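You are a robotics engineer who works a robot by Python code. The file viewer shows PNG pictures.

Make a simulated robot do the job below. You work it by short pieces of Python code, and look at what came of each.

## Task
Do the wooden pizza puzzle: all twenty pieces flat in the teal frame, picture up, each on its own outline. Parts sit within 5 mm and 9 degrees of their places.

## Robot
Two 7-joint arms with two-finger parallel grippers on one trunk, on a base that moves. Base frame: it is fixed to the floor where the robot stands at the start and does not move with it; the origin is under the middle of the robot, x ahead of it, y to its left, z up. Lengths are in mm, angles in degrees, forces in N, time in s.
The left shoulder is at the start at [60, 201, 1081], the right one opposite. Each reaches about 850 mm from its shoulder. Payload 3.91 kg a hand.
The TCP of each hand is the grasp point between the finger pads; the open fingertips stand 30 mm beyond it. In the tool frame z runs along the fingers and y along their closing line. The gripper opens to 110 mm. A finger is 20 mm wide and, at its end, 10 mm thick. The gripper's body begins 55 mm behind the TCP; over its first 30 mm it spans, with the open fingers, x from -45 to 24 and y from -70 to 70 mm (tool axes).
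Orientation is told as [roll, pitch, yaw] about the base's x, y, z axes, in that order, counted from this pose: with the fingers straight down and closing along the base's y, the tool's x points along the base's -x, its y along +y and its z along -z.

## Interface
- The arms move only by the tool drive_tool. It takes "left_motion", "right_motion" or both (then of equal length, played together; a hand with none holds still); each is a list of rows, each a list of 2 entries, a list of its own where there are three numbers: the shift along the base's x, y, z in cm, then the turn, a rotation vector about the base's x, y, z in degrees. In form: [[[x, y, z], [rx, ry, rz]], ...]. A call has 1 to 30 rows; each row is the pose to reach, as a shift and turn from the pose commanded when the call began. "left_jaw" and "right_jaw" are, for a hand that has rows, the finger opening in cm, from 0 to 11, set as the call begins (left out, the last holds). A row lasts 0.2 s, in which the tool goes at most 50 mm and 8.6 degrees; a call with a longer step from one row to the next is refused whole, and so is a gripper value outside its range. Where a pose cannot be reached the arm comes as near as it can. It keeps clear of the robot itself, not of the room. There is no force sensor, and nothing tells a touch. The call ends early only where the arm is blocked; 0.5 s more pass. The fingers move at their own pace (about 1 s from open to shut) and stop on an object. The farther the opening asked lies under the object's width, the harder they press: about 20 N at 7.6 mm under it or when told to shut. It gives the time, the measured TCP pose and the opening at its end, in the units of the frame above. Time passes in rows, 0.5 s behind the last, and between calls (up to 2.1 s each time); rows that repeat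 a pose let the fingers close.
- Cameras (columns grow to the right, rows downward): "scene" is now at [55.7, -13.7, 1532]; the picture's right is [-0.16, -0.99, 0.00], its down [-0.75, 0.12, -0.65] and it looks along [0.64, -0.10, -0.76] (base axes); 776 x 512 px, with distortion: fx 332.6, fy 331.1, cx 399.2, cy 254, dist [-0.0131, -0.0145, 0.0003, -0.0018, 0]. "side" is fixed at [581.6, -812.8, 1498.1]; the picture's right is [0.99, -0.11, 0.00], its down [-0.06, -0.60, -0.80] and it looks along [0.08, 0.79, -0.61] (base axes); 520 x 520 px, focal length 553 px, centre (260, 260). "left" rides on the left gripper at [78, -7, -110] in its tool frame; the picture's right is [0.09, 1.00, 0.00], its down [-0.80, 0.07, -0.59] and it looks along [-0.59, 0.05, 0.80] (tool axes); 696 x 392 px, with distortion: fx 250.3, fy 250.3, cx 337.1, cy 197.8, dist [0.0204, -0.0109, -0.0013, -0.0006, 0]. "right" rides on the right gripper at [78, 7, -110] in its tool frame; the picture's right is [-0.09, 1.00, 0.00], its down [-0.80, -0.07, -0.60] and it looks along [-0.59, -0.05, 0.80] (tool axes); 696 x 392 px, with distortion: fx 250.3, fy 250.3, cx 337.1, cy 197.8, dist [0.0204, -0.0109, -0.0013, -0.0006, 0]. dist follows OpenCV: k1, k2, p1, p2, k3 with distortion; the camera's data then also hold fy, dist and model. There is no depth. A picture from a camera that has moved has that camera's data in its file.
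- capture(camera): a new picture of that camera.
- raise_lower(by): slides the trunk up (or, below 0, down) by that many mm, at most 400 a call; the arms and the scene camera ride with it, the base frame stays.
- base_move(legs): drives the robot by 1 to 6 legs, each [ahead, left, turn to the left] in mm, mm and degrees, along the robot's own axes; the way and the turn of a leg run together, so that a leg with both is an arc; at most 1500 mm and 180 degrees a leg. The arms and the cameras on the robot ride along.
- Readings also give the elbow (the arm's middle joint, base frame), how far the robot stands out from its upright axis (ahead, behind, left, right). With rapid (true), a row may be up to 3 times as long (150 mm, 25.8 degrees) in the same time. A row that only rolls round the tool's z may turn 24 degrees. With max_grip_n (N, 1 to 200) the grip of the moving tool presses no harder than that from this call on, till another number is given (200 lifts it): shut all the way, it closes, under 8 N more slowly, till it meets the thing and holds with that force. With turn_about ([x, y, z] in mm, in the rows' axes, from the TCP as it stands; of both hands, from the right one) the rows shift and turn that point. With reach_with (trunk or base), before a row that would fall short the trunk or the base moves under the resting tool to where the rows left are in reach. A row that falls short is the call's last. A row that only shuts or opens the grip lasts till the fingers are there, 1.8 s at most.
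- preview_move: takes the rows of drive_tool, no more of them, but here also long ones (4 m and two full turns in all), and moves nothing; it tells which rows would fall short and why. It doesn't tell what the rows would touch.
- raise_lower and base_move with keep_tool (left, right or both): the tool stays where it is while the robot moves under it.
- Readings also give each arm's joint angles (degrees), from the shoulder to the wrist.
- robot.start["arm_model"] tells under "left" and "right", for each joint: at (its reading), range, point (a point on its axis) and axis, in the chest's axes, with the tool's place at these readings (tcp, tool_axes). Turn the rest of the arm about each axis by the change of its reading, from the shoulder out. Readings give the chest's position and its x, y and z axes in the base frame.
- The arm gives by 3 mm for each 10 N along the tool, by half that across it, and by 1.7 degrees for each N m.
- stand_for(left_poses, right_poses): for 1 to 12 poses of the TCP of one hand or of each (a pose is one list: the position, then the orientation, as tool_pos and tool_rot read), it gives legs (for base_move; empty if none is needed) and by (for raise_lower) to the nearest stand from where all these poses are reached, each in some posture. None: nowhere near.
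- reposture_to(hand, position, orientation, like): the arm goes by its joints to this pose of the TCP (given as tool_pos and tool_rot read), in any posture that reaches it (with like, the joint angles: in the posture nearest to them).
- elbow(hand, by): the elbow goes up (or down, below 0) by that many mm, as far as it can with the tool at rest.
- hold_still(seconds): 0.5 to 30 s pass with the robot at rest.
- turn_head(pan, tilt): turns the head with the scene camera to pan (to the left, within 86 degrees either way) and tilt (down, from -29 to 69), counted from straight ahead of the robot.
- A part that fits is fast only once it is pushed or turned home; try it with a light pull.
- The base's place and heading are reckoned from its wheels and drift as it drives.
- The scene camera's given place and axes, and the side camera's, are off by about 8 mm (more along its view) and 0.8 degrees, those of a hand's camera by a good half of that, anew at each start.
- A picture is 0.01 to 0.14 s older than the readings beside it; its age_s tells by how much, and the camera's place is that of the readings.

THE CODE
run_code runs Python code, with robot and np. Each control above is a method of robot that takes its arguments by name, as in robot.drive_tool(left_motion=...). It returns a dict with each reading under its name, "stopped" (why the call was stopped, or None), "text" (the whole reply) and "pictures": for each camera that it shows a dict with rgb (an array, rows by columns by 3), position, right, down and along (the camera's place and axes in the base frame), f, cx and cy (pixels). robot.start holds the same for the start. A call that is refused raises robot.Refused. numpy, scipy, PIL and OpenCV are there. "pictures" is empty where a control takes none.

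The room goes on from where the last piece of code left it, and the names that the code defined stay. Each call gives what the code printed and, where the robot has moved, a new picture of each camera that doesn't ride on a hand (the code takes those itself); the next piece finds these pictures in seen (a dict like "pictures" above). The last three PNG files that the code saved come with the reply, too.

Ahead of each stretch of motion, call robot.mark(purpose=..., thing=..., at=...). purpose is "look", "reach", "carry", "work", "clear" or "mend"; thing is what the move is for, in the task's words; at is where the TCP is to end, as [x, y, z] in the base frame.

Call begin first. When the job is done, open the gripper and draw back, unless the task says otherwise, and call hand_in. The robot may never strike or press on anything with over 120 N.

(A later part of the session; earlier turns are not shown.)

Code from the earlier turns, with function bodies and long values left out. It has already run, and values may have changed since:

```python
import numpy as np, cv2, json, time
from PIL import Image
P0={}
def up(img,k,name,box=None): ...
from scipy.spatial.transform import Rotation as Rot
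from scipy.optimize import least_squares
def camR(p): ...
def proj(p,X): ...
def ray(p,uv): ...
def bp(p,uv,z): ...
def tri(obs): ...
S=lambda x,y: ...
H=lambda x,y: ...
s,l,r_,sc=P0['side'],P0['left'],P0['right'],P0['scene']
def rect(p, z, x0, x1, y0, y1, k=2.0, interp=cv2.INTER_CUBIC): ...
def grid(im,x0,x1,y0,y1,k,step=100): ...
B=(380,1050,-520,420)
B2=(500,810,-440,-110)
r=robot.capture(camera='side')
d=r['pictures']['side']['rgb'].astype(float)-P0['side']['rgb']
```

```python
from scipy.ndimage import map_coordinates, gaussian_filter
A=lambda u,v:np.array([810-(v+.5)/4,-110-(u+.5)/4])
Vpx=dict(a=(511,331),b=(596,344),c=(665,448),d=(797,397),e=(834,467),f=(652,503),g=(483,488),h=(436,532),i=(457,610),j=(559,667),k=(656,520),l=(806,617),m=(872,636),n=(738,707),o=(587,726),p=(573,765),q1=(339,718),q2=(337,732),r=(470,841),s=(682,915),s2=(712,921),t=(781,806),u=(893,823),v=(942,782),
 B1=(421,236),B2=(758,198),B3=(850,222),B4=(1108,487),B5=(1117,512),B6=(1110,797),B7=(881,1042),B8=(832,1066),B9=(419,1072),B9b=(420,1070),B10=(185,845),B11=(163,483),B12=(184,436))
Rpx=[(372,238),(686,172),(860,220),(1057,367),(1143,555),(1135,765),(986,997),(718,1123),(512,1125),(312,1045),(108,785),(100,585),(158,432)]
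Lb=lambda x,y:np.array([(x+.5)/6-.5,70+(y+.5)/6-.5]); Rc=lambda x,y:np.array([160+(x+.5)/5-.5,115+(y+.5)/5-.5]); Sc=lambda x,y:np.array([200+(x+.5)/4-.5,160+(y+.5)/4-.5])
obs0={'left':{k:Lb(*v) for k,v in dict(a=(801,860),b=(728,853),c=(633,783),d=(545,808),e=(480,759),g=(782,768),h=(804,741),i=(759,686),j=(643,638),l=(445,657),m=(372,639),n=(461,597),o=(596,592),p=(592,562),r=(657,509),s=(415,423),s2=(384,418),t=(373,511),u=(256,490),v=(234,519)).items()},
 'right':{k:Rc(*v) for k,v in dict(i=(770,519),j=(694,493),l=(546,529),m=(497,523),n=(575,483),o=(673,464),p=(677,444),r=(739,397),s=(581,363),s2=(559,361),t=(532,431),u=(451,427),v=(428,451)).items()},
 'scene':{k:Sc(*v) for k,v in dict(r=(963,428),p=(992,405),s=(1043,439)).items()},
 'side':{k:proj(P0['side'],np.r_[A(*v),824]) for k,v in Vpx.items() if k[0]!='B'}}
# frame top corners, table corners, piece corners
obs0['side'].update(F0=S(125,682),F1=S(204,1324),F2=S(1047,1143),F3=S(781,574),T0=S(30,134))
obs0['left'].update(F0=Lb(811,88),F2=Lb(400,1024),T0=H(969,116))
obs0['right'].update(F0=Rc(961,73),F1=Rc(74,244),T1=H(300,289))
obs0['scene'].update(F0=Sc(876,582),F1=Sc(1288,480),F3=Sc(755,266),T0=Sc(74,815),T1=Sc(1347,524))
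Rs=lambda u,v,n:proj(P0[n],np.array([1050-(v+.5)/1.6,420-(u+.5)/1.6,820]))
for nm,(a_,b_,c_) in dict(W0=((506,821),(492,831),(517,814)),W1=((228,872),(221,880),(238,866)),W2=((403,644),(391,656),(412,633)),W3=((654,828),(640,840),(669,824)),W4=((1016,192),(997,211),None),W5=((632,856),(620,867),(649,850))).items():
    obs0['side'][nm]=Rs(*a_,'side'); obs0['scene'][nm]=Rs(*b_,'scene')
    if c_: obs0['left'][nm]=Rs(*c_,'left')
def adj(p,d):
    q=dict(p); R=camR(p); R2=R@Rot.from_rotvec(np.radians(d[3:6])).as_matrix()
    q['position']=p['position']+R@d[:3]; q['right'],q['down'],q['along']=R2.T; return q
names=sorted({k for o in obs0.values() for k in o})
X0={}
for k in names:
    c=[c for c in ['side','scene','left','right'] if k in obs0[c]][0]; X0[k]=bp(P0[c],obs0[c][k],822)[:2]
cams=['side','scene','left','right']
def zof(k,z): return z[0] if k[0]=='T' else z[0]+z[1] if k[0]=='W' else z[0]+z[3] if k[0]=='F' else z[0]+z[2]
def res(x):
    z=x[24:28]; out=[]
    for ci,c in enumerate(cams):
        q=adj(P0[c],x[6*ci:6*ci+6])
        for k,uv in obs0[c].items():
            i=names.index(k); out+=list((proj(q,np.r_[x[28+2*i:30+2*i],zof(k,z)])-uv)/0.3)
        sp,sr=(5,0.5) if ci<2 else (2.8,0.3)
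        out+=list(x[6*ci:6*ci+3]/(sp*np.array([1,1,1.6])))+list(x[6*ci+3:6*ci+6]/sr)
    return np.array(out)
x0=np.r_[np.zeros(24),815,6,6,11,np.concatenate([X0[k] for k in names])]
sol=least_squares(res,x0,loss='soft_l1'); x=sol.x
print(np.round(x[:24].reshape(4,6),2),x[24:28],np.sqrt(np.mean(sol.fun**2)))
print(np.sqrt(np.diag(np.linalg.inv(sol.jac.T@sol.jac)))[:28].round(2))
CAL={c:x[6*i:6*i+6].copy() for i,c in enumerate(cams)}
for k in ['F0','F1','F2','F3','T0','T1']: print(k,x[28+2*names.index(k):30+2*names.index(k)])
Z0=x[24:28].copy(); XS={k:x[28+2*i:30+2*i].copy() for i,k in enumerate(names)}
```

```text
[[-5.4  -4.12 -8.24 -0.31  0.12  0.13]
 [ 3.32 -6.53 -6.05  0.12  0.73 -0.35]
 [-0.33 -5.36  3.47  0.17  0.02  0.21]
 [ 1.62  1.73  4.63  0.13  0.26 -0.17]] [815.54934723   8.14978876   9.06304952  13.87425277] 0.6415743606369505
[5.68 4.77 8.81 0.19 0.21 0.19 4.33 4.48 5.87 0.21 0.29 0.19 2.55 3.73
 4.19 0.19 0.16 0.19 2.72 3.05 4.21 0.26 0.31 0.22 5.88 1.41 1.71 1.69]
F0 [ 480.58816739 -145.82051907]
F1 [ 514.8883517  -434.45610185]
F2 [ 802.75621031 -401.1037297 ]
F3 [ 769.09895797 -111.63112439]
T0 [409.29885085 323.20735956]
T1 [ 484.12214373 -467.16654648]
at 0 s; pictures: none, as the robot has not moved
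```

```python
def toolR(rot):
    return Rot.from_euler('xyz',rot,degrees=True).as_matrix()@np.diag([-1.,1,-1])
def gam(im,g=0.5): return (255*(im/255.)**g).astype(np.uint8)
def crop(img,box,k):
    im=img[box[1]:box[3],box[0]:box[2]]
    return np.array(Image.fromarray(im).resize((int(im.shape[1]*k),int(im.shape[0]*k)),Image.BICUBIC))
def drawpts(im,box,k,uvs,col=(255,0,255),rad=2):
    for uv in uvs: cv2.circle(im,(int(round((uv[0]-box[0]+.5)*k-.5)),int(round((uv[1]-box[1]+.5)*k-.5))),rad,col,-1)
st=robot.start
rows=[]
for h,boxes in [('left',[(195,135,275,215),(410,150,490,230)]),('right',[(190,135,270,215),(410,120,490,200)])]:
    R=toolR(st[h+'_tool_rot']);T=np.array(st[h+'_tool_pos'])
    print(h,(P0[h]['position']-T)@R, (R.T@camR(P0[h])).T.round(4))
    pts=[T+R@np.array([sx*10,sy*yy,30]) for sx in(-1,1) for sy in(-1,1) for yy in (55,65)]
    row=[]
    for b in boxes:
        im=crop(gam(P0[h]['rgb']),b,8); drawpts(im,b,8,proj(P0[h],np.array(pts))); drawpts(im,b,8,proj(adj(P0[h],CAL[h]),np.array(pts)),(0,255,0)); row.append(im)
    rows.append(np.hstack(row))
Image.fromarray(np.vstack(rows)).save('a.png')
pts=np.array([np.array(st[h+'_tool_pos'])+toolR(st[h+'_tool_rot'])@np.array([sx*10,sy*yy,30]) for h in('left','right') for sx in(-1,1) for sy in(-1,1) for yy in (55,65)])
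b=(30,50,180,290); im=crop(gam(P0['side']['rgb']),b,6); drawpts(im,b,6,proj(P0['side'],pts)); drawpts(im,b,6,proj(adj(P0['side'],CAL['side']),pts),(0,255,0)); Image.fromarray(im).save('b.png')
b=(210,200,510,300); im=crop(gam(P0['scene']['rgb']),b,5); drawpts(im,b,5,proj(P0['scene'],pts)); drawpts(im,b,5,proj(adj(P0['scene'],CAL['scene']),pts),(0,255,0)); Image.fromarray(im).save('c.png')
```

```text
left [  80.09348754   -7.2511532  -109.00859613] [[ 0.0874  0.9962 -0.0012]
 [-0.7994  0.0694 -0.5967]
 [-0.5944  0.0531  0.8024]]
right [  77.89942886    6.36437809 -107.76420405] [[-0.0872  0.9962 -0.0011]
 [-0.8011 -0.0707 -0.5943]
 [-0.5921 -0.0509  0.8043]]
at 0 s; pictures: a.png, b.png, c.png
```

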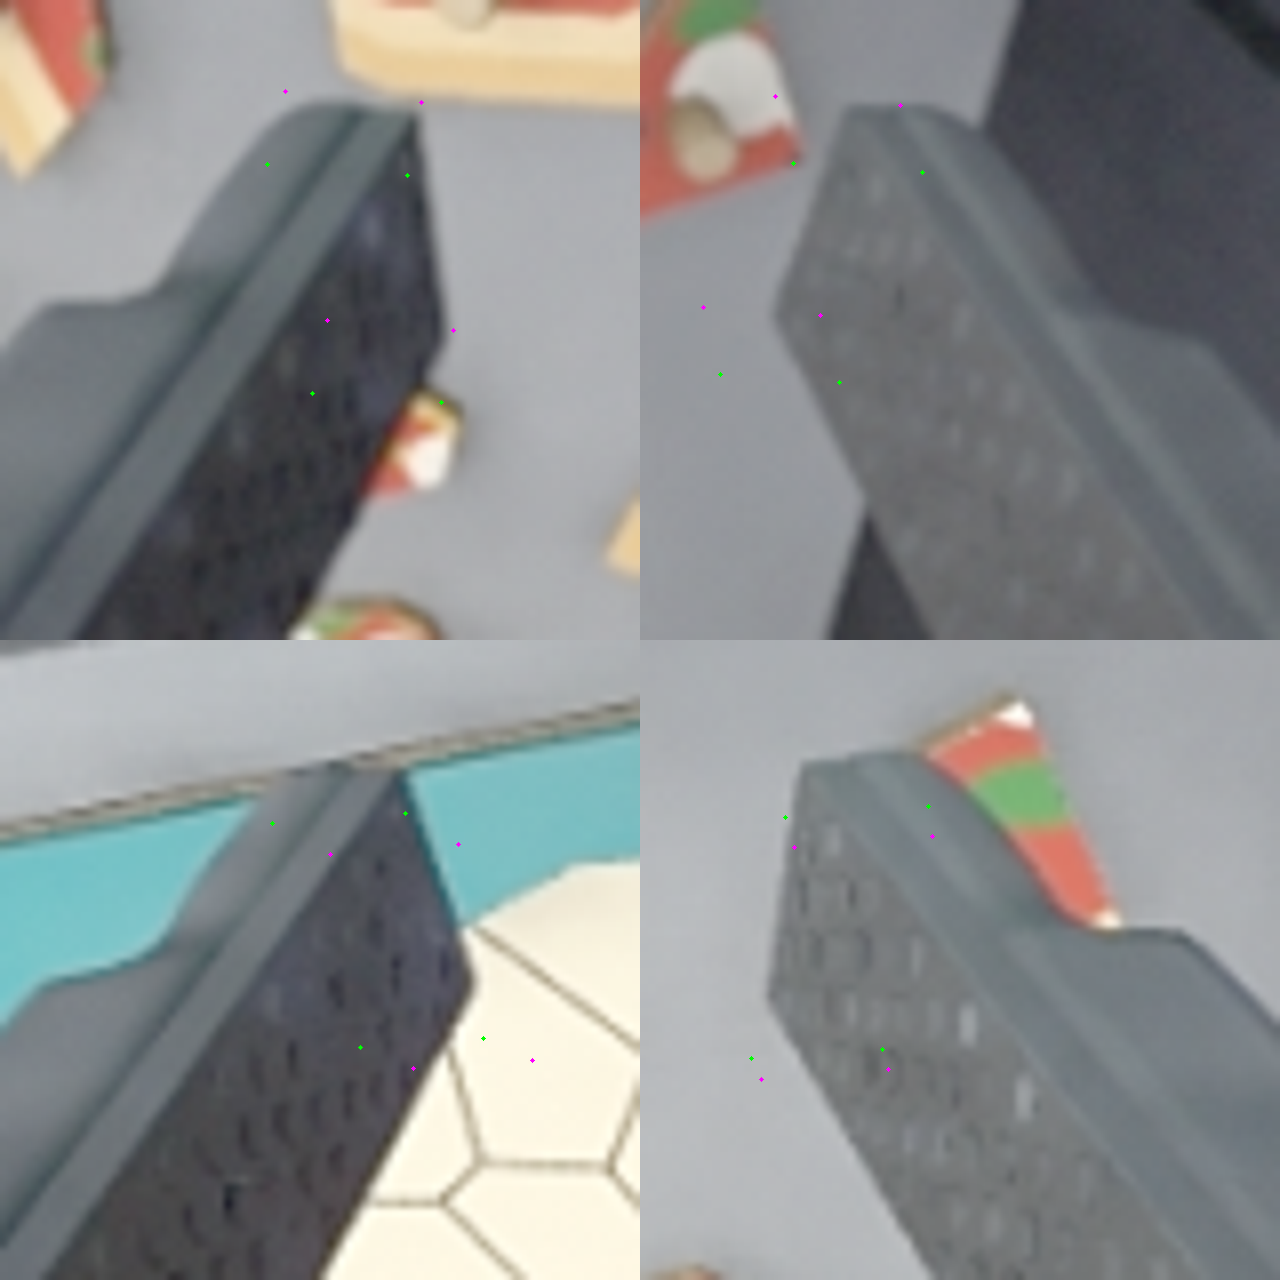

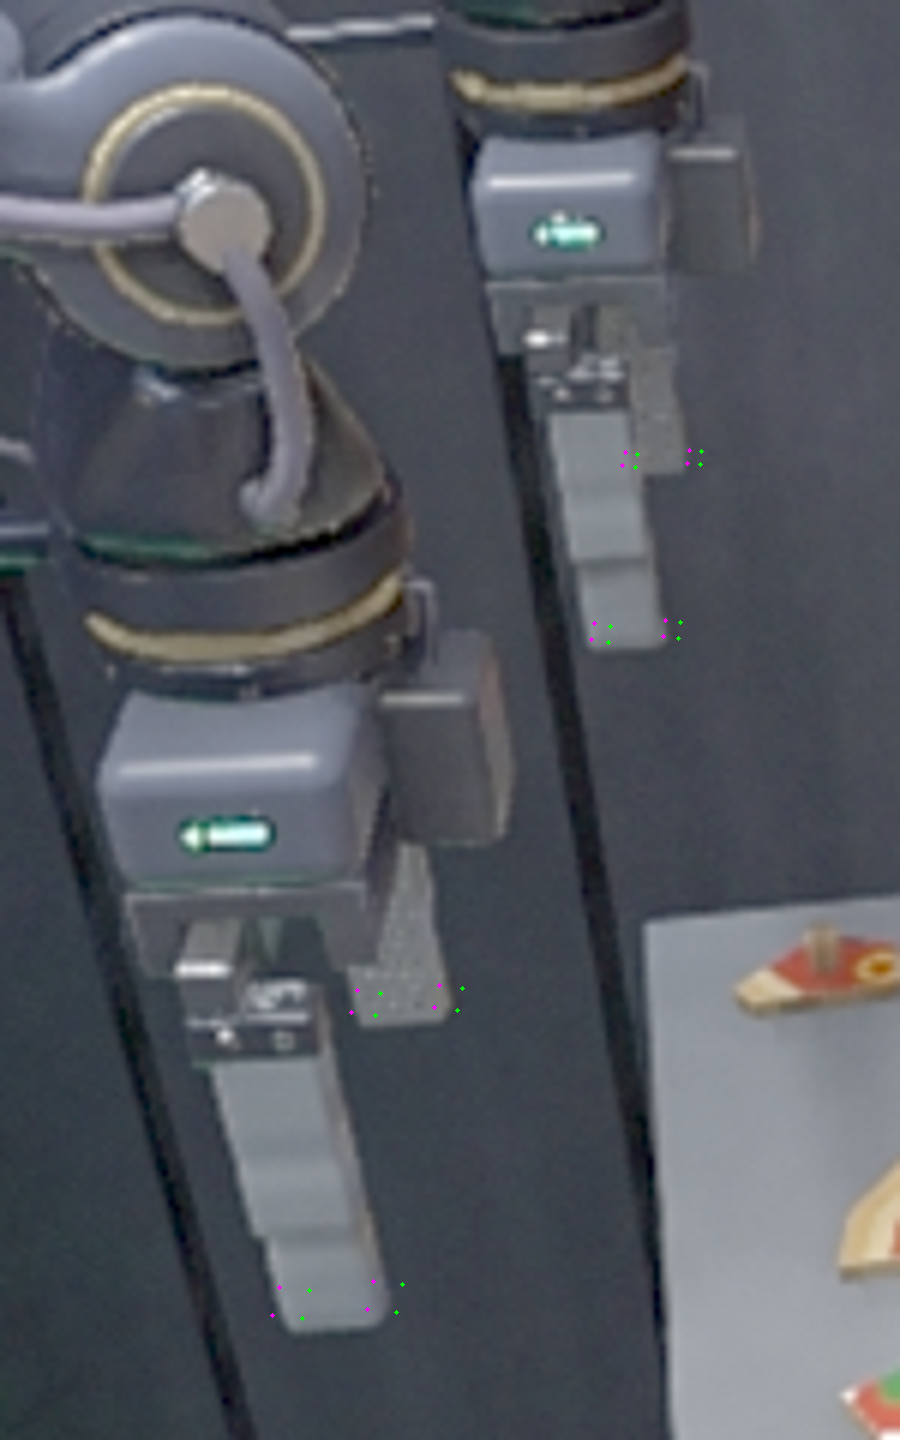

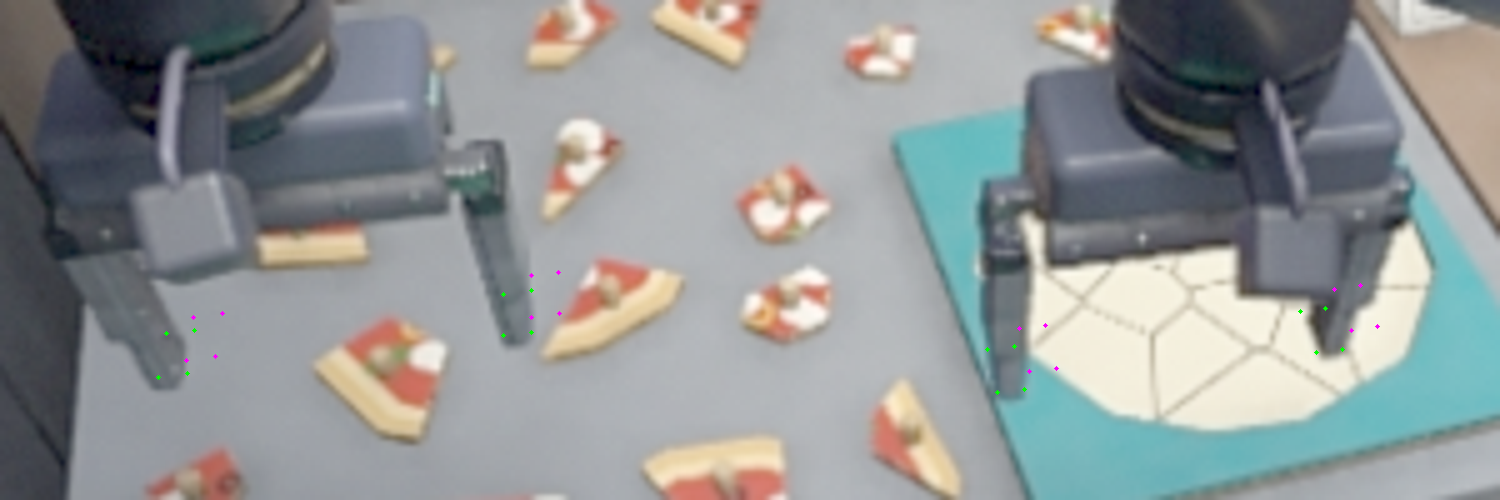

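```python
r=robot.capture(camera='left'); print(r['text']); print({k:v for k,v in r.items() if k not in('pictures','text')})
print(r['pictures']['left']['position'])
pv=robot.preview_move(left_motion=[[[0,0,0],[0,0,0]]]); print(pv['text']); print(pv.keys())
# rough knob places (base of knob) from the side view
kn=[(1213,247),(1055,308),(1000,184),(847,171),(846,310),(674,230),(530,224),(342,281),(172,284),(530,418),(278,478),(722,508),(716,636),(562,609),(370,657),(222,766),(228,905),(470,842),(645,823),(803,798)]
cs=adj(P0['side'],CAL['side'])
KN0=np.array([bp(cs,Rs(u,v,'side'),Z0[0]+Z0[1])[:2] for u,v in kn]); print(KN0.round())
```

```text
taken
{'stopped': None, 'taken': ''}
[ 379.6  121.8 1205.6]
every row is in reach
dict_keys(['stopped', 'text', 'every row is in reach', 'pictures'])
[[ 891. -345.]
 [ 853. -247.]
 [ 930. -213.]
 [ 939. -118.]
 [ 852. -117.]
 [ 902.  -10.]
 [ 906.   79.]
 [ 870.  196.]
 [ 868.  301.]
 [ 784.   80.]
 [ 747.  236.]
 [ 728.  -39.]
 [ 648.  -35.]
 [ 665.   61.]
 [ 635.  180.]
 [ 568.  272.]
 [ 481.  268.]
 [ 520.  118.]
 [ 531.   10.]
 [ 547.  -88.]]
at 0 s; pictures: scene, side
```

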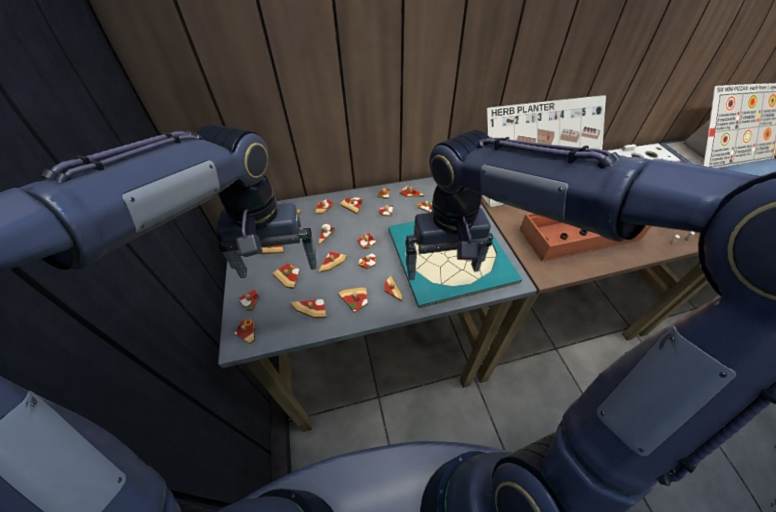

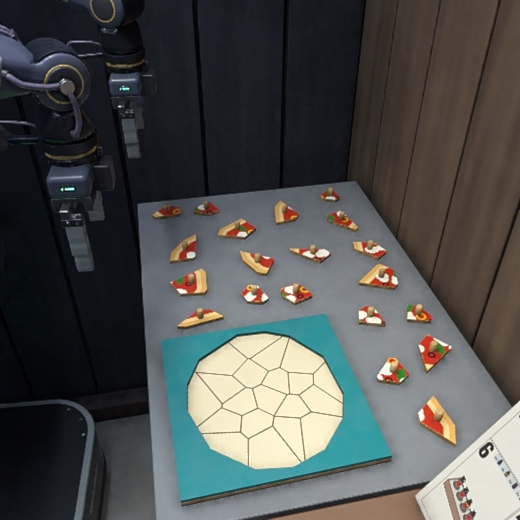

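```python
cs=adj(P0['side'],CAL['side'])
ZT,TH,ZF,ZR=Z0[0],7.,Z0[0]+7,Z0[0]+13
V={k:bp(cs,proj(P0['side'],np.r_[A(*v),824]),ZF)[:2] for k,v in Vpx.items()}
for i,v in enumerate(Rpx): V[f'R{i}']=bp(cs,proj(P0['side'],np.r_[A(*v),824]),ZR)[:2]
BE={'B1':('a',0),'B2':('b',1),'B3':('d',1),'B4':('e',3),'B5':('m',3),'B6':('v',5),'B7':('u',6),'B8':('s2',6),'B9':('s',8),'B9b':('r',8),'B10':('q2',9),'B11':('q1',11),'B12':('h',11)}
def isect(p,q,a,b):
    t=np.linalg.solve(np.stack([q-p,a-b],1),a-p); return p+t[0]*(q-p)
for k,(n,i) in BE.items(): V[k]=isect(V[n],V[k],V[f'R{i}'],V[f'R{(i+1)%13}'])
CELLS=['B12 h g a B1 R0 R12','B1 a b B2 R1','B2 b c d B3','B3 d e B4 R3 R2','B4 e l m B5','B5 m v B6 R5 R4','B6 v u B7 R6','B7 u t s2 B8','B8 s2 s B9 R8 R7','B9 s p r B9b','B9b r q2 B10 R9','B10 q2 q1 B11 R11 R10','B11 q1 i h B12','a g f c b','c f k l e d','g h i j k f','k j o n l','l n t u v m','n o p s s2 t','i q1 q2 r p o j']
CELLS=[c.split() for c in CELLS]
def area(P): return .5*np.sum(P[:,0]*np.roll(P[:,1],-1)-P[:,1]*np.roll(P[:,0],-1))
def centroid(P):
    Q=np.roll(P,-1,0); c=P[:,0]*Q[:,1]-P[:,1]*Q[:,0]; return ((P+Q)*c[:,None]).sum(0)/(3*c.sum())
for i,c in enumerate(CELLS):
    if area(np.array([V[k] for k in c]))<0: CELLS[i]=c[::-1]
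def clip(P,n,d): # keep n.x<=d
    out=[];s=P@n-d
    for i in range(len(P)):
        j=(i+1)%len(P)
        if s[i]<=0: out.append(P[i])
        if s[i]*s[j]<0: out.append(P[i]+(P[j]-P[i])*s[i]/(s[i]-s[j]))
    return np.array(out)
def inset(P,c):
    c=np.broadcast_to(c,len(P)); m=P.mean(0); Q=m+200*np.array([[-1,-1],[1,-1],[1,1],[-1,1.]])
    for i in range(len(P)):
        e=P[(i+1)%len(P)]-P[i]; L=np.linalg.norm(e)
        if L<1.5: continue
        n=np.array([e[1],-e[0]])/L; Q=clip(Q,n,n@P[i]-c[i])
    return Q
def R2(a): a=np.radians(a); return np.array([[np.cos(a),-np.sin(a)],[np.sin(a),np.cos(a)]])
CP=[np.array([V[k] for k in c]) for c in CELLS]; CC=np.array([centroid(P) for P in CP])
print([int(area(P)) for P in CP])
def piecemask(im):
    f=im.astype(float); r,g,b=f[...,0],f[...,1],f[...,2]
    return ((r-b>8)|((g-b>15)&(g>r))|(f.min(-1)>185))
K=2.;W=64
patch=[];masks=[]
for i,c in enumerate(KN0):
    im=rect(cs,ZT+TH,c[0]-W,c[0]+W,c[1]-W,c[1]+W,k=K); m=piecemask(im).astype(np.uint8)
    m=cv2.morphologyEx(m,cv2.MORPH_CLOSE,np.ones((5,5)))
    n,lab=cv2.connectedComponents(m); m=(lab==lab[int(W*K),int(W*K)])
    from scipy.ndimage import binary_fill_holes
    masks.append(binary_fill_holes(m)); patch.append(im)
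def topx(P,c): return np.stack([(c[1]+W-P[:,1])*K-.5,(c[0]+W-P[:,0])*K-.5],1)
def sil(P,kc,c):
    cam=cs['position']; 
    def sh(Q,dz): return cam[:2]+(Q-cam[:2])*(cam[2]-ZT-TH)/(cam[2]-ZT-TH-dz)
    m=np.zeros((int(2*W*K),)*2,np.uint8)
    cv2.fillConvexPoly(m,cv2.convexHull((topx(np.vstack([P,sh(P,-TH)]),c)*16).astype(np.int32)),1,shift=4)
    return m
def knobmask(c):
    cam=cs['position']; a=np.linspace(0,6.28,16); Q=c+8*np.stack([np.cos(a),np.sin(a)],1)
    m=np.zeros((int(2*W*K),)*2,np.uint8); Q2=cam[:2]+(Q-cam[:2])*(cam[2]-ZT-TH)/(cam[2]-ZT-TH-22)
    cv2.fillConvexPoly(m,cv2.convexHull((topx(np.vstack([Q,Q2]),c)*16).astype(np.int32)),1,shift=4); return m>0
from scipy.optimize import minimize, linear_sum_assignment
SC=np.zeros((20,20));BEST={}
for i,c in enumerate(KN0):
    M=masks[i];km=knobmask(c); Mo=cv2.morphologyEx(M.astype(np.uint8),cv2.MORPH_OPEN,np.ones((3,3)))>0
    ys,xs=np.nonzero(M); mc=np.array([c[0]+W-(ys.mean()+.5)/K,c[1]+W-(xs.mean()+.5)/K])
    for j in range(20):
        Pj=inset(CP[j],1.0)-CC[j]
        def sc_(p):
            s_=sil(Pj@R2(p[2]).T+p[:2],None,c)>0
            return ((s_^M)&~km).sum()/((s_|M)&~km).sum()
        if not 0.55<area(Pj)*K*K/M.sum()<1.2: SC[i,j]=1; continue
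        dv=(c-cs['position'][:2])/(cs['position'][2]-ZT)*TH*0.3
        l=sorted((sc_(np.r_[mc+dv,a]),a) for a in range(-180,180,6))
        cand=[]
        for s_,a in l:
            if all(abs((a-b+180)%360-180)>25 for b in cand): cand.append(a)
            if len(cand)==2: break
        o=[minimize(sc_,np.r_[mc+dv,a],method='Nelder-Mead',options=dict(initial_simplex=np.r_[mc+dv,a]+np.vstack([np.zeros(3),np.diag([2,2,4])]),xatol=.2,fatol=.002)) for a in cand]
        o.sort(key=lambda o:o.fun); SC[i,j]=o[0].fun; BEST[i,j]=(o[0].x,o[1].fun,o[1].x[2])
ri,ci=linear_sum_assignment(SC)
for i,j in zip(ri,ci):
    o=np.argsort(SC[i]); print(i,j,round(SC[i,j],3),BEST[i,j][0].round(1),'2nd turn',round(BEST[i,j][1],3),'| best',[(int(k),round(SC[i,k],3)) for k in o[:3]])
ASG=dict(zip(ri.tolist(),ci.tolist()))
tiles=[]
for i in range(20):
    j=ASG[i];p=BEST[i,j][0]; im=patch[i].copy(); cv2.polylines(im,[(topx((inset(CP[j],1.0)-CC[j])@R2(p[2]).T+p[:2],KN0[i])*16).astype(np.int32)],True,(0,255,255),1,cv2.LINE_AA,4); cv2.putText(im,f'{i}->{j}',(4,16),0,.6,(255,255,0),1); tiles.append(im)
Image.fromarray(np.vstack([np.hstack(tiles[k*5:k*5+5]) for k in range(4)])).save('a.png')
# assembled picture
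def assemble(POSE,cam,z,k=4):
    xs=790-(np.arange(int(290*k))+.5)/k; ys=-125-(np.arange(int(290*k))+.5)/k; X,Y=np.meshgrid(xs,ys,indexing='ij'); G=np.stack([X,Y],-1); out=np.zeros(X.shape+(3,),np.uint8)
    for i,j in ASG.items():
        m=np.zeros(X.shape,np.uint8); Q=inset(CP[j],.5); cv2.fillConvexPoly(m,(np.stack([(-125-Q[:,1])*k-.5,(790-Q[:,0])*k-.5],1)*16).astype(np.int32),1,shift=4)
        Wp=(G[m>0]-CC[j])@R2(POSE[i][2]).T+POSE[i][:2]; uv=proj(cam,np.c_[Wp,np.full(len(Wp),z)])
        out[m>0]=np.stack([map_coordinates(cam['rgb'][...,ch].astype(float),[uv[:,1],uv[:,0]],order=3) for ch in range(3)],1).clip(0,255)
    for i,j in ASG.items(): cv2.putText(out,f'{i}/{j}',(int((-125-CC[j][1])*k)-20,int((790-CC[j][0])*k)),0,.6,(0,0,255),2)
    return out
POSE={i:BEST[i,j][0].copy() for i,j in ASG.items()}
Image.fromarray(assemble(POSE,cs,ZT+TH)).save('b.png')
```

```text
[3438, 1846, 2325, 3277, 2032, 3626, 2521, 2017, 3221, 2421, 3547, 2767, 2564, 1423, 1559, 1581, 1895, 1720, 1747, 2112]
0 6 0.117 [ 889.8 -344.4  138.3] 2nd turn 0.28 | best [(6, np.float64(0.117)), (11, np.float64(0.133)), (3, np.float64(0.158))]
1 18 0.121 [ 851.5 -248.5   16.6] 2nd turn 0.237 | best [(18, np.float64(0.121)), (16, np.float64(0.162)), (17, np.float64(0.163))]
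2 9 0.142 [ 930.7 -210.3   96.3] 2nd turn 0.355 | best [(9, np.float64(0.142)), (12, np.float64(0.165)), (11, np.float64(0.21))]
3 13 0.145 [ 937.1 -122.6   85.7] 2nd turn 0.217 | best [(17, np.float64(0.12)), (16, np.float64(0.131)), (14, np.float64(0.145))]
4 15 0.149 [ 850.  -118.1   20.7] 2nd turn 0.261 | best [(16, np.float64(0.096)), (17, np.float64(0.132)), (18, np.float64(0.132))]
5 0 0.159 [899.7 -13.6  89.8] 2nd turn 0.213 | best [(5, np.float64(0.136)), (0, np.float64(0.159)), (10, np.float64(0.198))]
6 2 0.162 [ 902.4   78.8 -171.5] 2nd turn 0.215 | best [(2, np.float64(0.162)), (12, np.float64(0.188)), (5, np.float64(0.203))]
7 12 0.149 [ 869.5  193.  -105.2] 2nd turn 0.293 | best [(3, np.float64(0.108)), (8, np.float64(0.116)), (12, np.float64(0.149))]
8 14 0.144 [ 863.6  300.6 -123.8] 2nd turn 0.185 | best [(17, np.float64(0.123)), (16, np.float64(0.129)), (14, np.float64(0.144))]
9 4 0.152 [ 780.9   77.1 -128.3] 2nd turn 0.38 | best [(12, np.float64(0.092)), (9, np.float64(0.117)), (4, np.float64(0.152))]
10 3 0.105 [ 745.5  236.8 -144.2] 2nd turn 0.321 | best [(3, np.float64(0.105)), (0, np.float64(0.171)), (8, np.float64(0.177))]
11 19 0.123 [ 726.8  -40.7 -106.2] 2nd turn 0.155 | best [(19, np.float64(0.123)), (7, np.float64(0.175)), (16, np.float64(0.187))]
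12 17 0.12 [648.5 -35.3  90.2] 2nd turn 0.168 | best [(17, np.float64(0.12)), (19, np.float64(0.145)), (16, np.float64(0.16))]
13 11 0.148 [665.2  59.5 119.5] 2nd turn 0.364 | best [(8, np.float64(0.083)), (3, np.float64(0.086)), (11, np.float64(0.148))]
14 10 0.134 [634.6 183.1  -3.5] 2nd turn 0.227 | best [(10, np.float64(0.134)), (5, np.float64(0.214)), (0, np.float64(0.22))]
15 16 0.092 [571.1 273.3  66.2] 2nd turn 0.245 | best [(16, np.float64(0.092)), (19, np.float64(0.163)), (18, np.float64(0.177))]
16 7 0.092 [482.3 271.5   8.4] 2nd turn 0.247 | best [(2, np.float64(0.092)), (7, np.float64(0.092)), (16, np.float64(0.178))]
17 8 0.124 [521.1 120.  -34.8] 2nd turn 0.355 | best [(8, np.float64(0.124)), (3, np.float64(0.19)), (10, np.float64(0.214))]
18 5 0.099 [534.2   9.7  90.4] 2nd turn 0.217 | best [(5, np.float64(0.099)), (10, np.float64(0.178)), (0, np.float64(0.195))]
19 1 0.122 [548.  -88.3 -88.3] 2nd turn 0.365 | best [(1, np.float64(0.122)), (6, np.float64(0.139)), (12, np.float64(0.18))]
at 0 s; pictures: a.png, b.png
```

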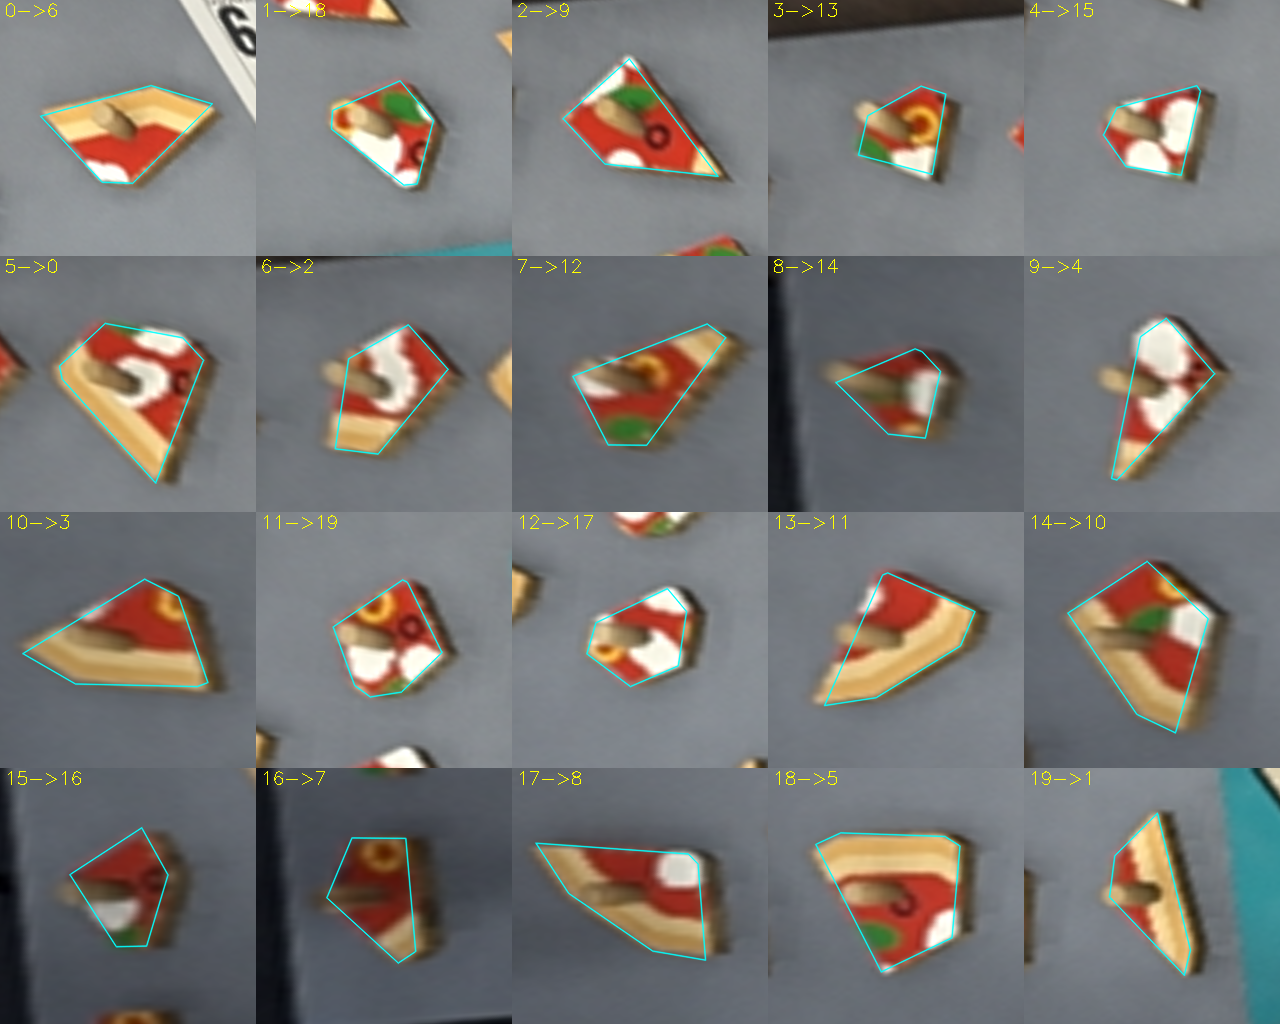

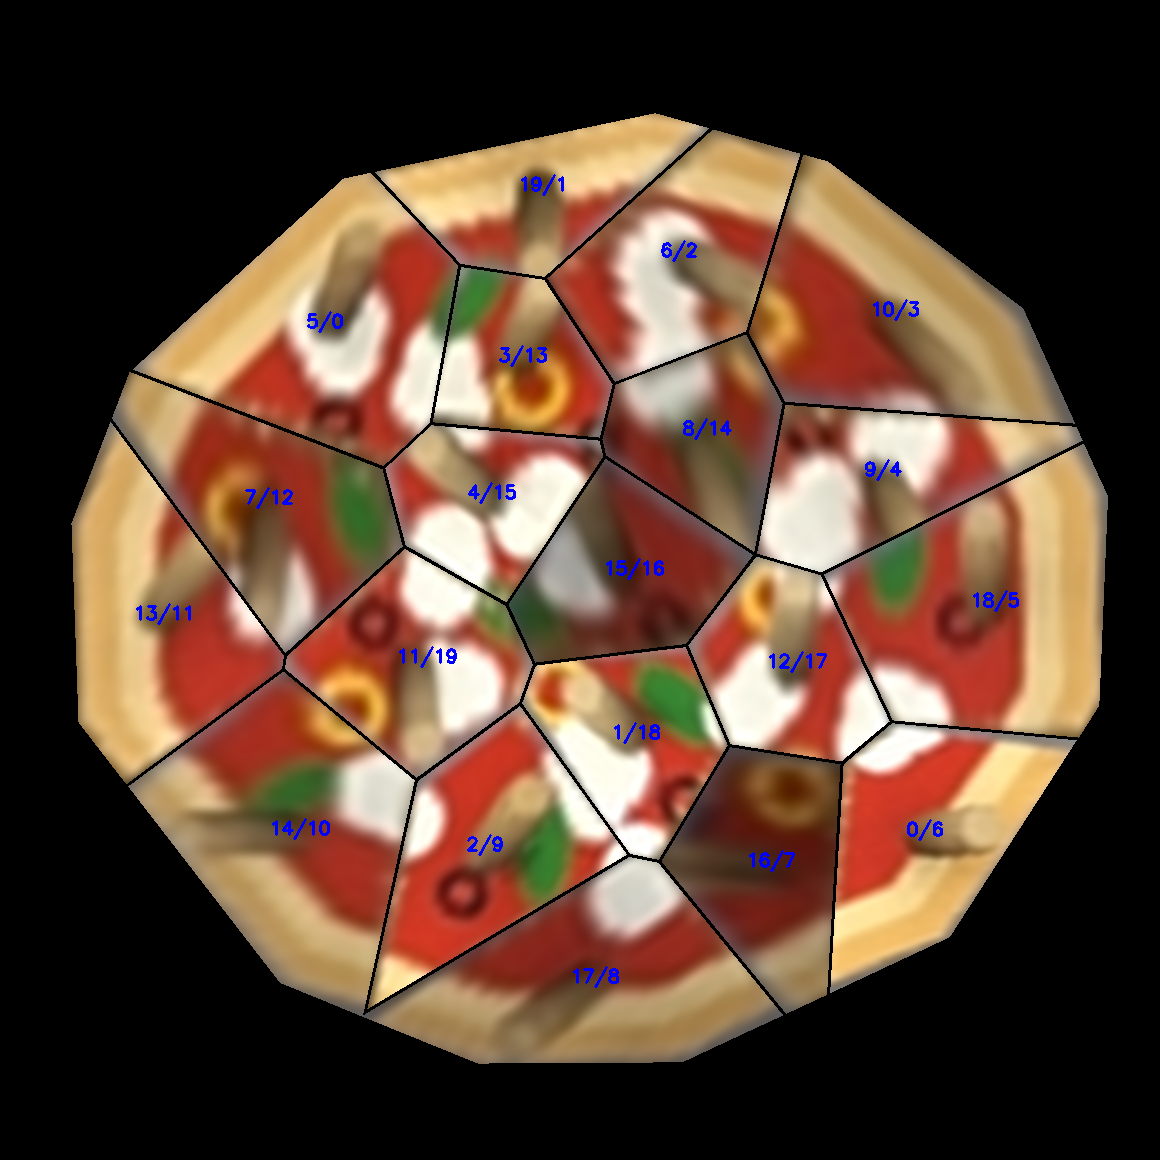

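```python
cl,cr,cc=adj(P0['left'],CAL['left']),adj(P0['right'],CAL['right']),adj(P0['scene'],CAL['scene'])
print('skirting',bp(cl,np.array([H(797,0),H(790,95)]),0).round(),bp(cr,np.array([H(943,0),H(925,165)]),0).round(),bp(cc,np.array([[289,430],[290,470.]]),0).round())
print('feet',bp(cl,np.array([H(743,80),H(762,80),H(405,82),H(412,104)]),0).round(),bp(cr,np.array([H(888,76),H(905,72),H(562,143),H(566,165)]),0).round(),bp(cc,np.array([[304,431],[312,428],[463,386],[467,386.]]),0).round())
for z in (200,250,300,350,400): print(z,'base',bp(cs,np.array([[60,400],[92,420],[103,470],[100,515.]]),z).round()[:,:2].tolist(),bp(cc,np.array([[410,442],[470,446],[330,462.]]),z).round()[:,:2].tolist())
print('card',tri([(cs,np.array([416,497.])),(cc,np.array([487,110.]))]))
print('card foot',bp(cc,np.array([[490,206.]]),ZT),bp(cl,np.array([H(95,481)]),ZT))
print('table far',bp(cs,np.array([S(903,46),S(1440,870)]),ZT))
up(gam(P0['scene']['rgb'],.6),2,'a.png'); up(gam(P0['side']['rgb'],.6),2,'b.png')
zt=ZT+7+4+30
L=[[*KN0[i],zt,0,0,0] for i in (8,7,16,15,6)]+[[*CC[j],zt+6,0,0,0] for j in (14,12,16,7,3,2)]
Rr=[[*KN0[i],zt,0,0,0] for i in (0,2,3,5,18,19,12)]+[[*CC[j],zt+6,0,0,0] for j in (6,9,5)]
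print(robot.stand_for(left_poses=L)['text']); print(robot.stand_for(right_poses=Rr)['text']); print(robot.stand_for(left_poses=L,right_poses=Rr)['text'])
```

```text
skirting [[320. 349.   0.]
 [471. 370.   0.]] [[346. 347.   0.]
 [632. 373.   0.]] [[460. 361.   0.]
 [312. 352.   0.]]
feet [[ 453.  269.    0.]
 [ 450.  308.    0.]
 [ 518. -410.    0.]
 [ 556. -405.    0.]] [[ 458.  265.    0.]
 [ 454.  297.    0.]
 [ 521. -411.    0.]
 [ 564. -412.    0.]] [[ 446.  299.   -0.]
 [ 453.  266.    0.]
 [ 520. -412.    0.]
 [ 517. -430.    0.]]
200 base [[109.0, 267.0], [210.0, 186.0], [259.0, 26.0], [265.0, -95.0]] [[298.0, -116.0], [250.0, -325.0], [281.0, 168.0]]
250 base [[127.0, 226.0], [224.0, 148.0], [271.0, -6.0], [277.0, -123.0]] [[289.0, -112.0], [242.0, -314.0], [273.0, 162.0]]
300 base [[144.0, 184.0], [238.0, 110.0], [283.0, -39.0], [289.0, -150.0]] [[280.0, -109.0], [235.0, -302.0], [264.0, 155.0]]
350 base [[162.0, 143.0], [252.0, 71.0], [295.0, -71.0], [301.0, -178.0]] [[271.0, -105.0], [228.0, -291.0], [256.0, 148.0]]
400 base [[180.0, 101.0], [266.0, 33.0], [307.0, -103.0], [313.0, -205.0]] [[262.0, -101.0], [221.0, -279.0], [248.0, 141.0]]
card (array([ 822.7681882 , -476.38357915, 1054.44815271]), [array([  48.3, -105.1]), array([28.1, 30.8])])
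card foot [[ 825.79511915 -459.27810136  815.54934723]] [[ 824.50179543 -463.41832648  815.54934723]]
table far [[ 946.35006789  368.54582598  815.54934723]
 [ 996.78953956 -292.00512239  815.54934723]]
legs: [[300.0, -75.0, 0.0], [0.0, 0.0, -30.0]]
by: -200.0
legs: [[375.0, -75.0, 0.0], [0.0, 0.0, 15.0]]
by: -200.0
legs: None
by: None
at 0 s; pictures: scene, side, a.png, b.png
```

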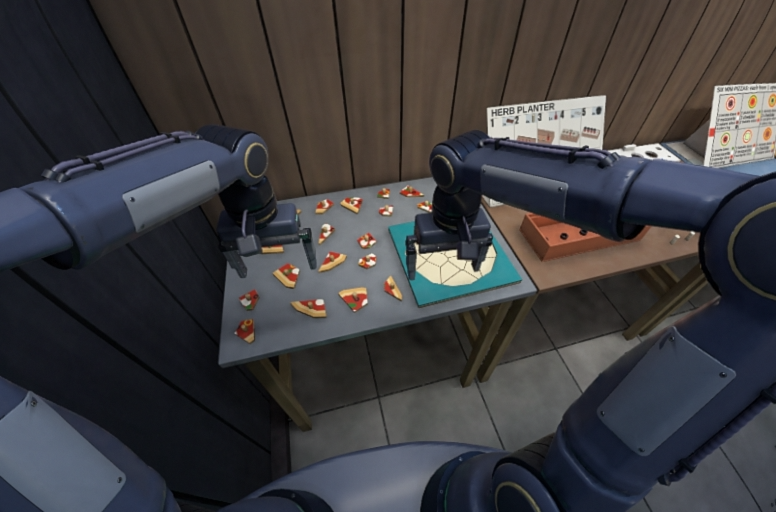

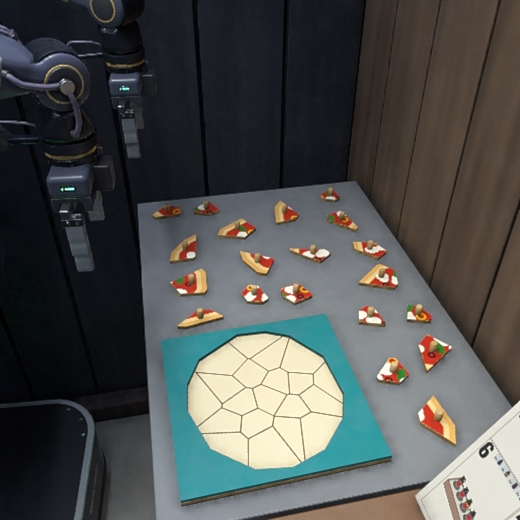

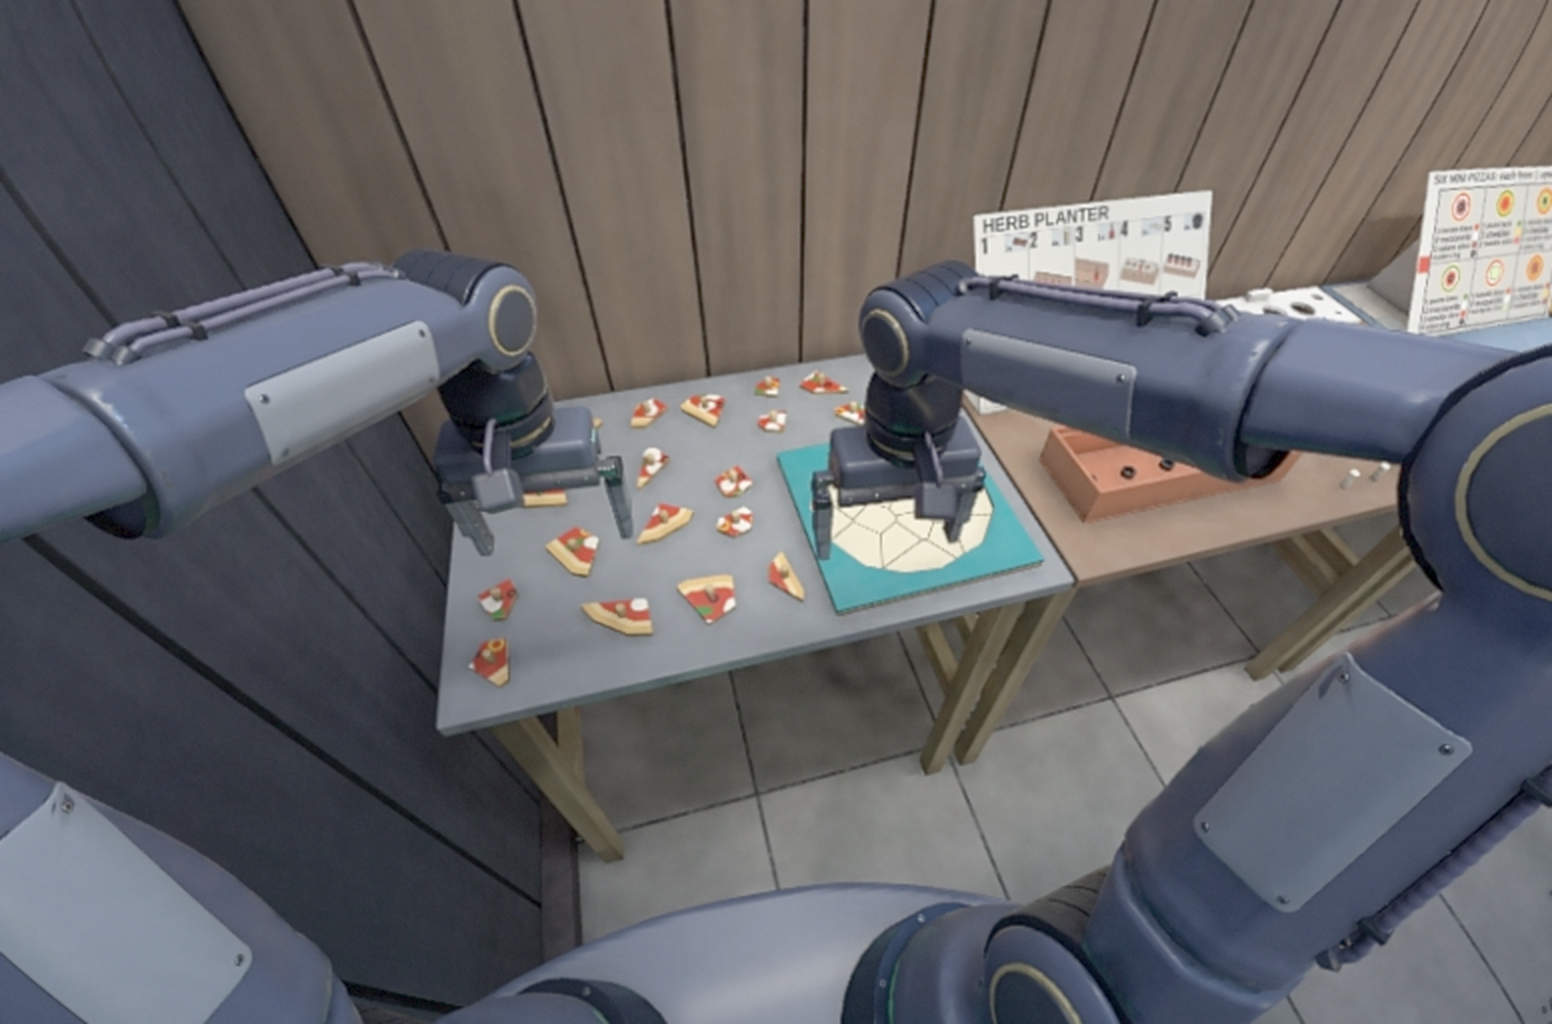

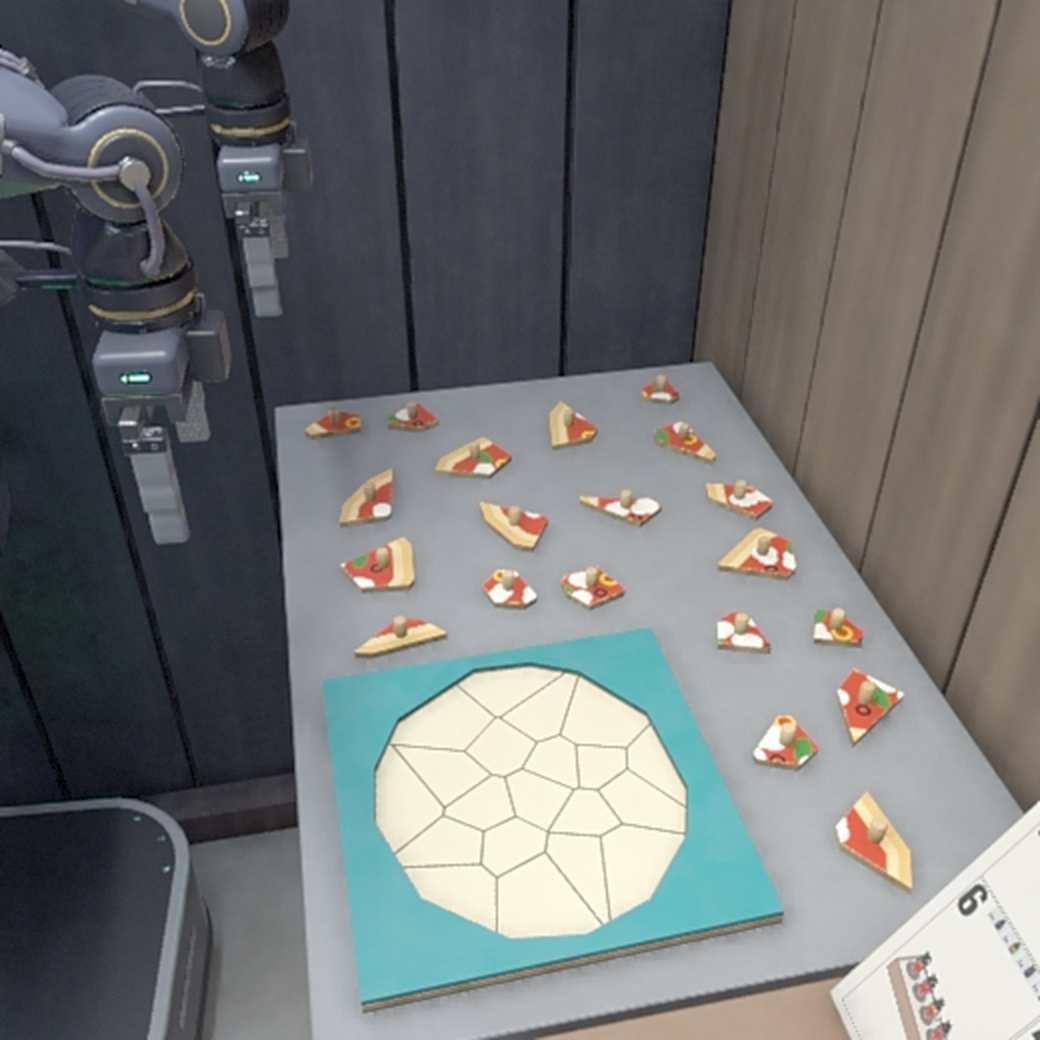

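```python
AM=robot.start['arm_model']
def fk(h,q,full=False):
    m=AM[h]; R=np.eye(3); t=np.zeros(3); pts=[];axs=[]
    for i in range(7):
        p=np.array(m['point'][i]);a=np.array(m['axis'][i]);a=a/np.linalg.norm(a)
        pts.append(R@p+t); axs.append(R@a)
        Ri=Rot.from_rotvec(a*np.radians(q[i]-m['at'][i])).as_matrix()
        t=t+R@(p-Ri@p); R=R@Ri
    T=R@np.array(m['tcp'])+t; Rt=R@np.array(m['tool_axes']).T
    return (T,Rt,np.array(pts),np.array(axs)) if full else (T,Rt)
for h in ['left','right']:
    q=np.array(AM[h]['at'],float); d=[]
    for e in range(2,153,10):
        q[3]=e; T,Rt,pts,axs=fk(h,q,True); d.append((e,int(np.linalg.norm(pts[5]-pts[1]))))
    print(h,d)
def ik(h,T,Rt,q0,qn=None,it=60):
    q=np.array(q0,float); rg=np.array(AM[h]['range'])
    for _ in range(it):
        Tc,Rc_,pts,axs=fk(h,q,True); e=np.r_[T-Tc,200*Rot.from_matrix(Rt@Rc_.T).as_rotvec()]
        if np.linalg.norm(e)<.05: break
        J=np.vstack([np.cross(axs,Tc-pts).T,200*axs.T]); dq=np.degrees(J.T@np.linalg.solve(J@J.T+100*np.eye(6),e))
        q=np.clip(q+dq*min(1,15/np.abs(dq).max()),rg[:,0]+1,rg[:,1]-1)
    return q,np.linalg.norm(e)
for h,y in(('left',201),('right',-201)):
    for d in (550,600,620,640,660,680):
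        q,e=ik(h,np.array([58+d,y,856-1081.]),toolR([0,0,0]),AM[h]['at']); print(h,d,q.round(),round(e,1))
for d in (560,600,620,640,660,680):
    t=np.array([60+d,201,856])-np.array(st['left_tool_pos']); print(d,robot.preview_move(left_motion=[[(t/10).tolist(),[0,0,0]]])['text'])
print('wall corner',bp(cs,np.array([[696/2,361/2]]),ZT),tri([(cs,np.array([722/2,100/2])),(cc,np.array([290/2,160/2]))]))
```

```text
left [(2, 649), (12, 646), (22, 638), (32, 624), (42, 606), (52, 584), (62, 557), (72, 526), (82, 490), (92, 451), (102, 409), (112, 364), (122, 315), (132, 265), (142, 213), (152, 159)]
right [(2, 649), (12, 646), (22, 638), (32, 624), (42, 606), (52, 584), (62, 557), (72, 526), (82, 490), (92, 451), (102, 409), (112, 364), (122, 315), (132, 265), (142, 213), (152, 159)]
left 550 [ -1.  61.  -2.  64. -22.  56.  12.] 0.0
left 600 [  0.  70.  -2.  45. -21.  66.   8.] 0.0
left 620 [  0.  75.  -1.  35. -20.  71.   6.] 0.0
left 640 [  0.  82.  -1.  20. -20.  78.   4.] 0.0
left 660 [  1.  96.  -1.   3. -20.  93.  -2.] 91.0
left 680 [  1. 102.  -1.   3. -20. 103.  -6.] 209.7
right 550 [  1.  61.   1.  64. -26.  57.  14.] 0.0
right 600 [  2.  70.   2.  45. -24.  66.  10.] 0.0
right 620 [  1.  75.   3.  35. -24.  71.   7.] 0.0
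right 640 [  1.  82.   3.  20. -24.  79.   4.] 0.0
right 660 [  0.  96.   3.   3. -23.  93.  -2.] 90.5
right 680 [  0. 102.   3.   3. -24. 102.  -7.] 207.5
560 every row is in reach
600 every row is in reach
620 every row is in reach
640 every row is in reach
660 left hand would fall short: row 1 (row 1: joint 4 at its end (1 is at the shoulder); short by 9.0 mm and 0.0 degrees; no clear posture reaches the last pose from here; it does with the base 100.0 mm ahead and 0.0 to the left; it does with the tool turned by [21.0, -21.0, 0.0] degrees about the base axes; with reach_with the robot looks for a place from which the rows are in reach)
680 left hand would fall short: row 1 (row 1: joint 4 at its end (1 is at the shoulder); short by 35.0 mm and 0.0 degrees; no clear posture reaches the last pose from here; it does with the base 100.0 mm ahead and 0.0 to the left; it does with the tool turned by [0.0, -30.0, 0.0] degrees about the base axes; with reach_with the robot looks for a place from which the rows are in reach)
wall corner [[928.72642944 373.67586126 815.54934723]] (array([ 949.18512133,  426.88126162, 1168.41640122]), [array([  5.9, -23.1]), array([13. , 20.4])])
at 0 s; pictures: scene, side
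```

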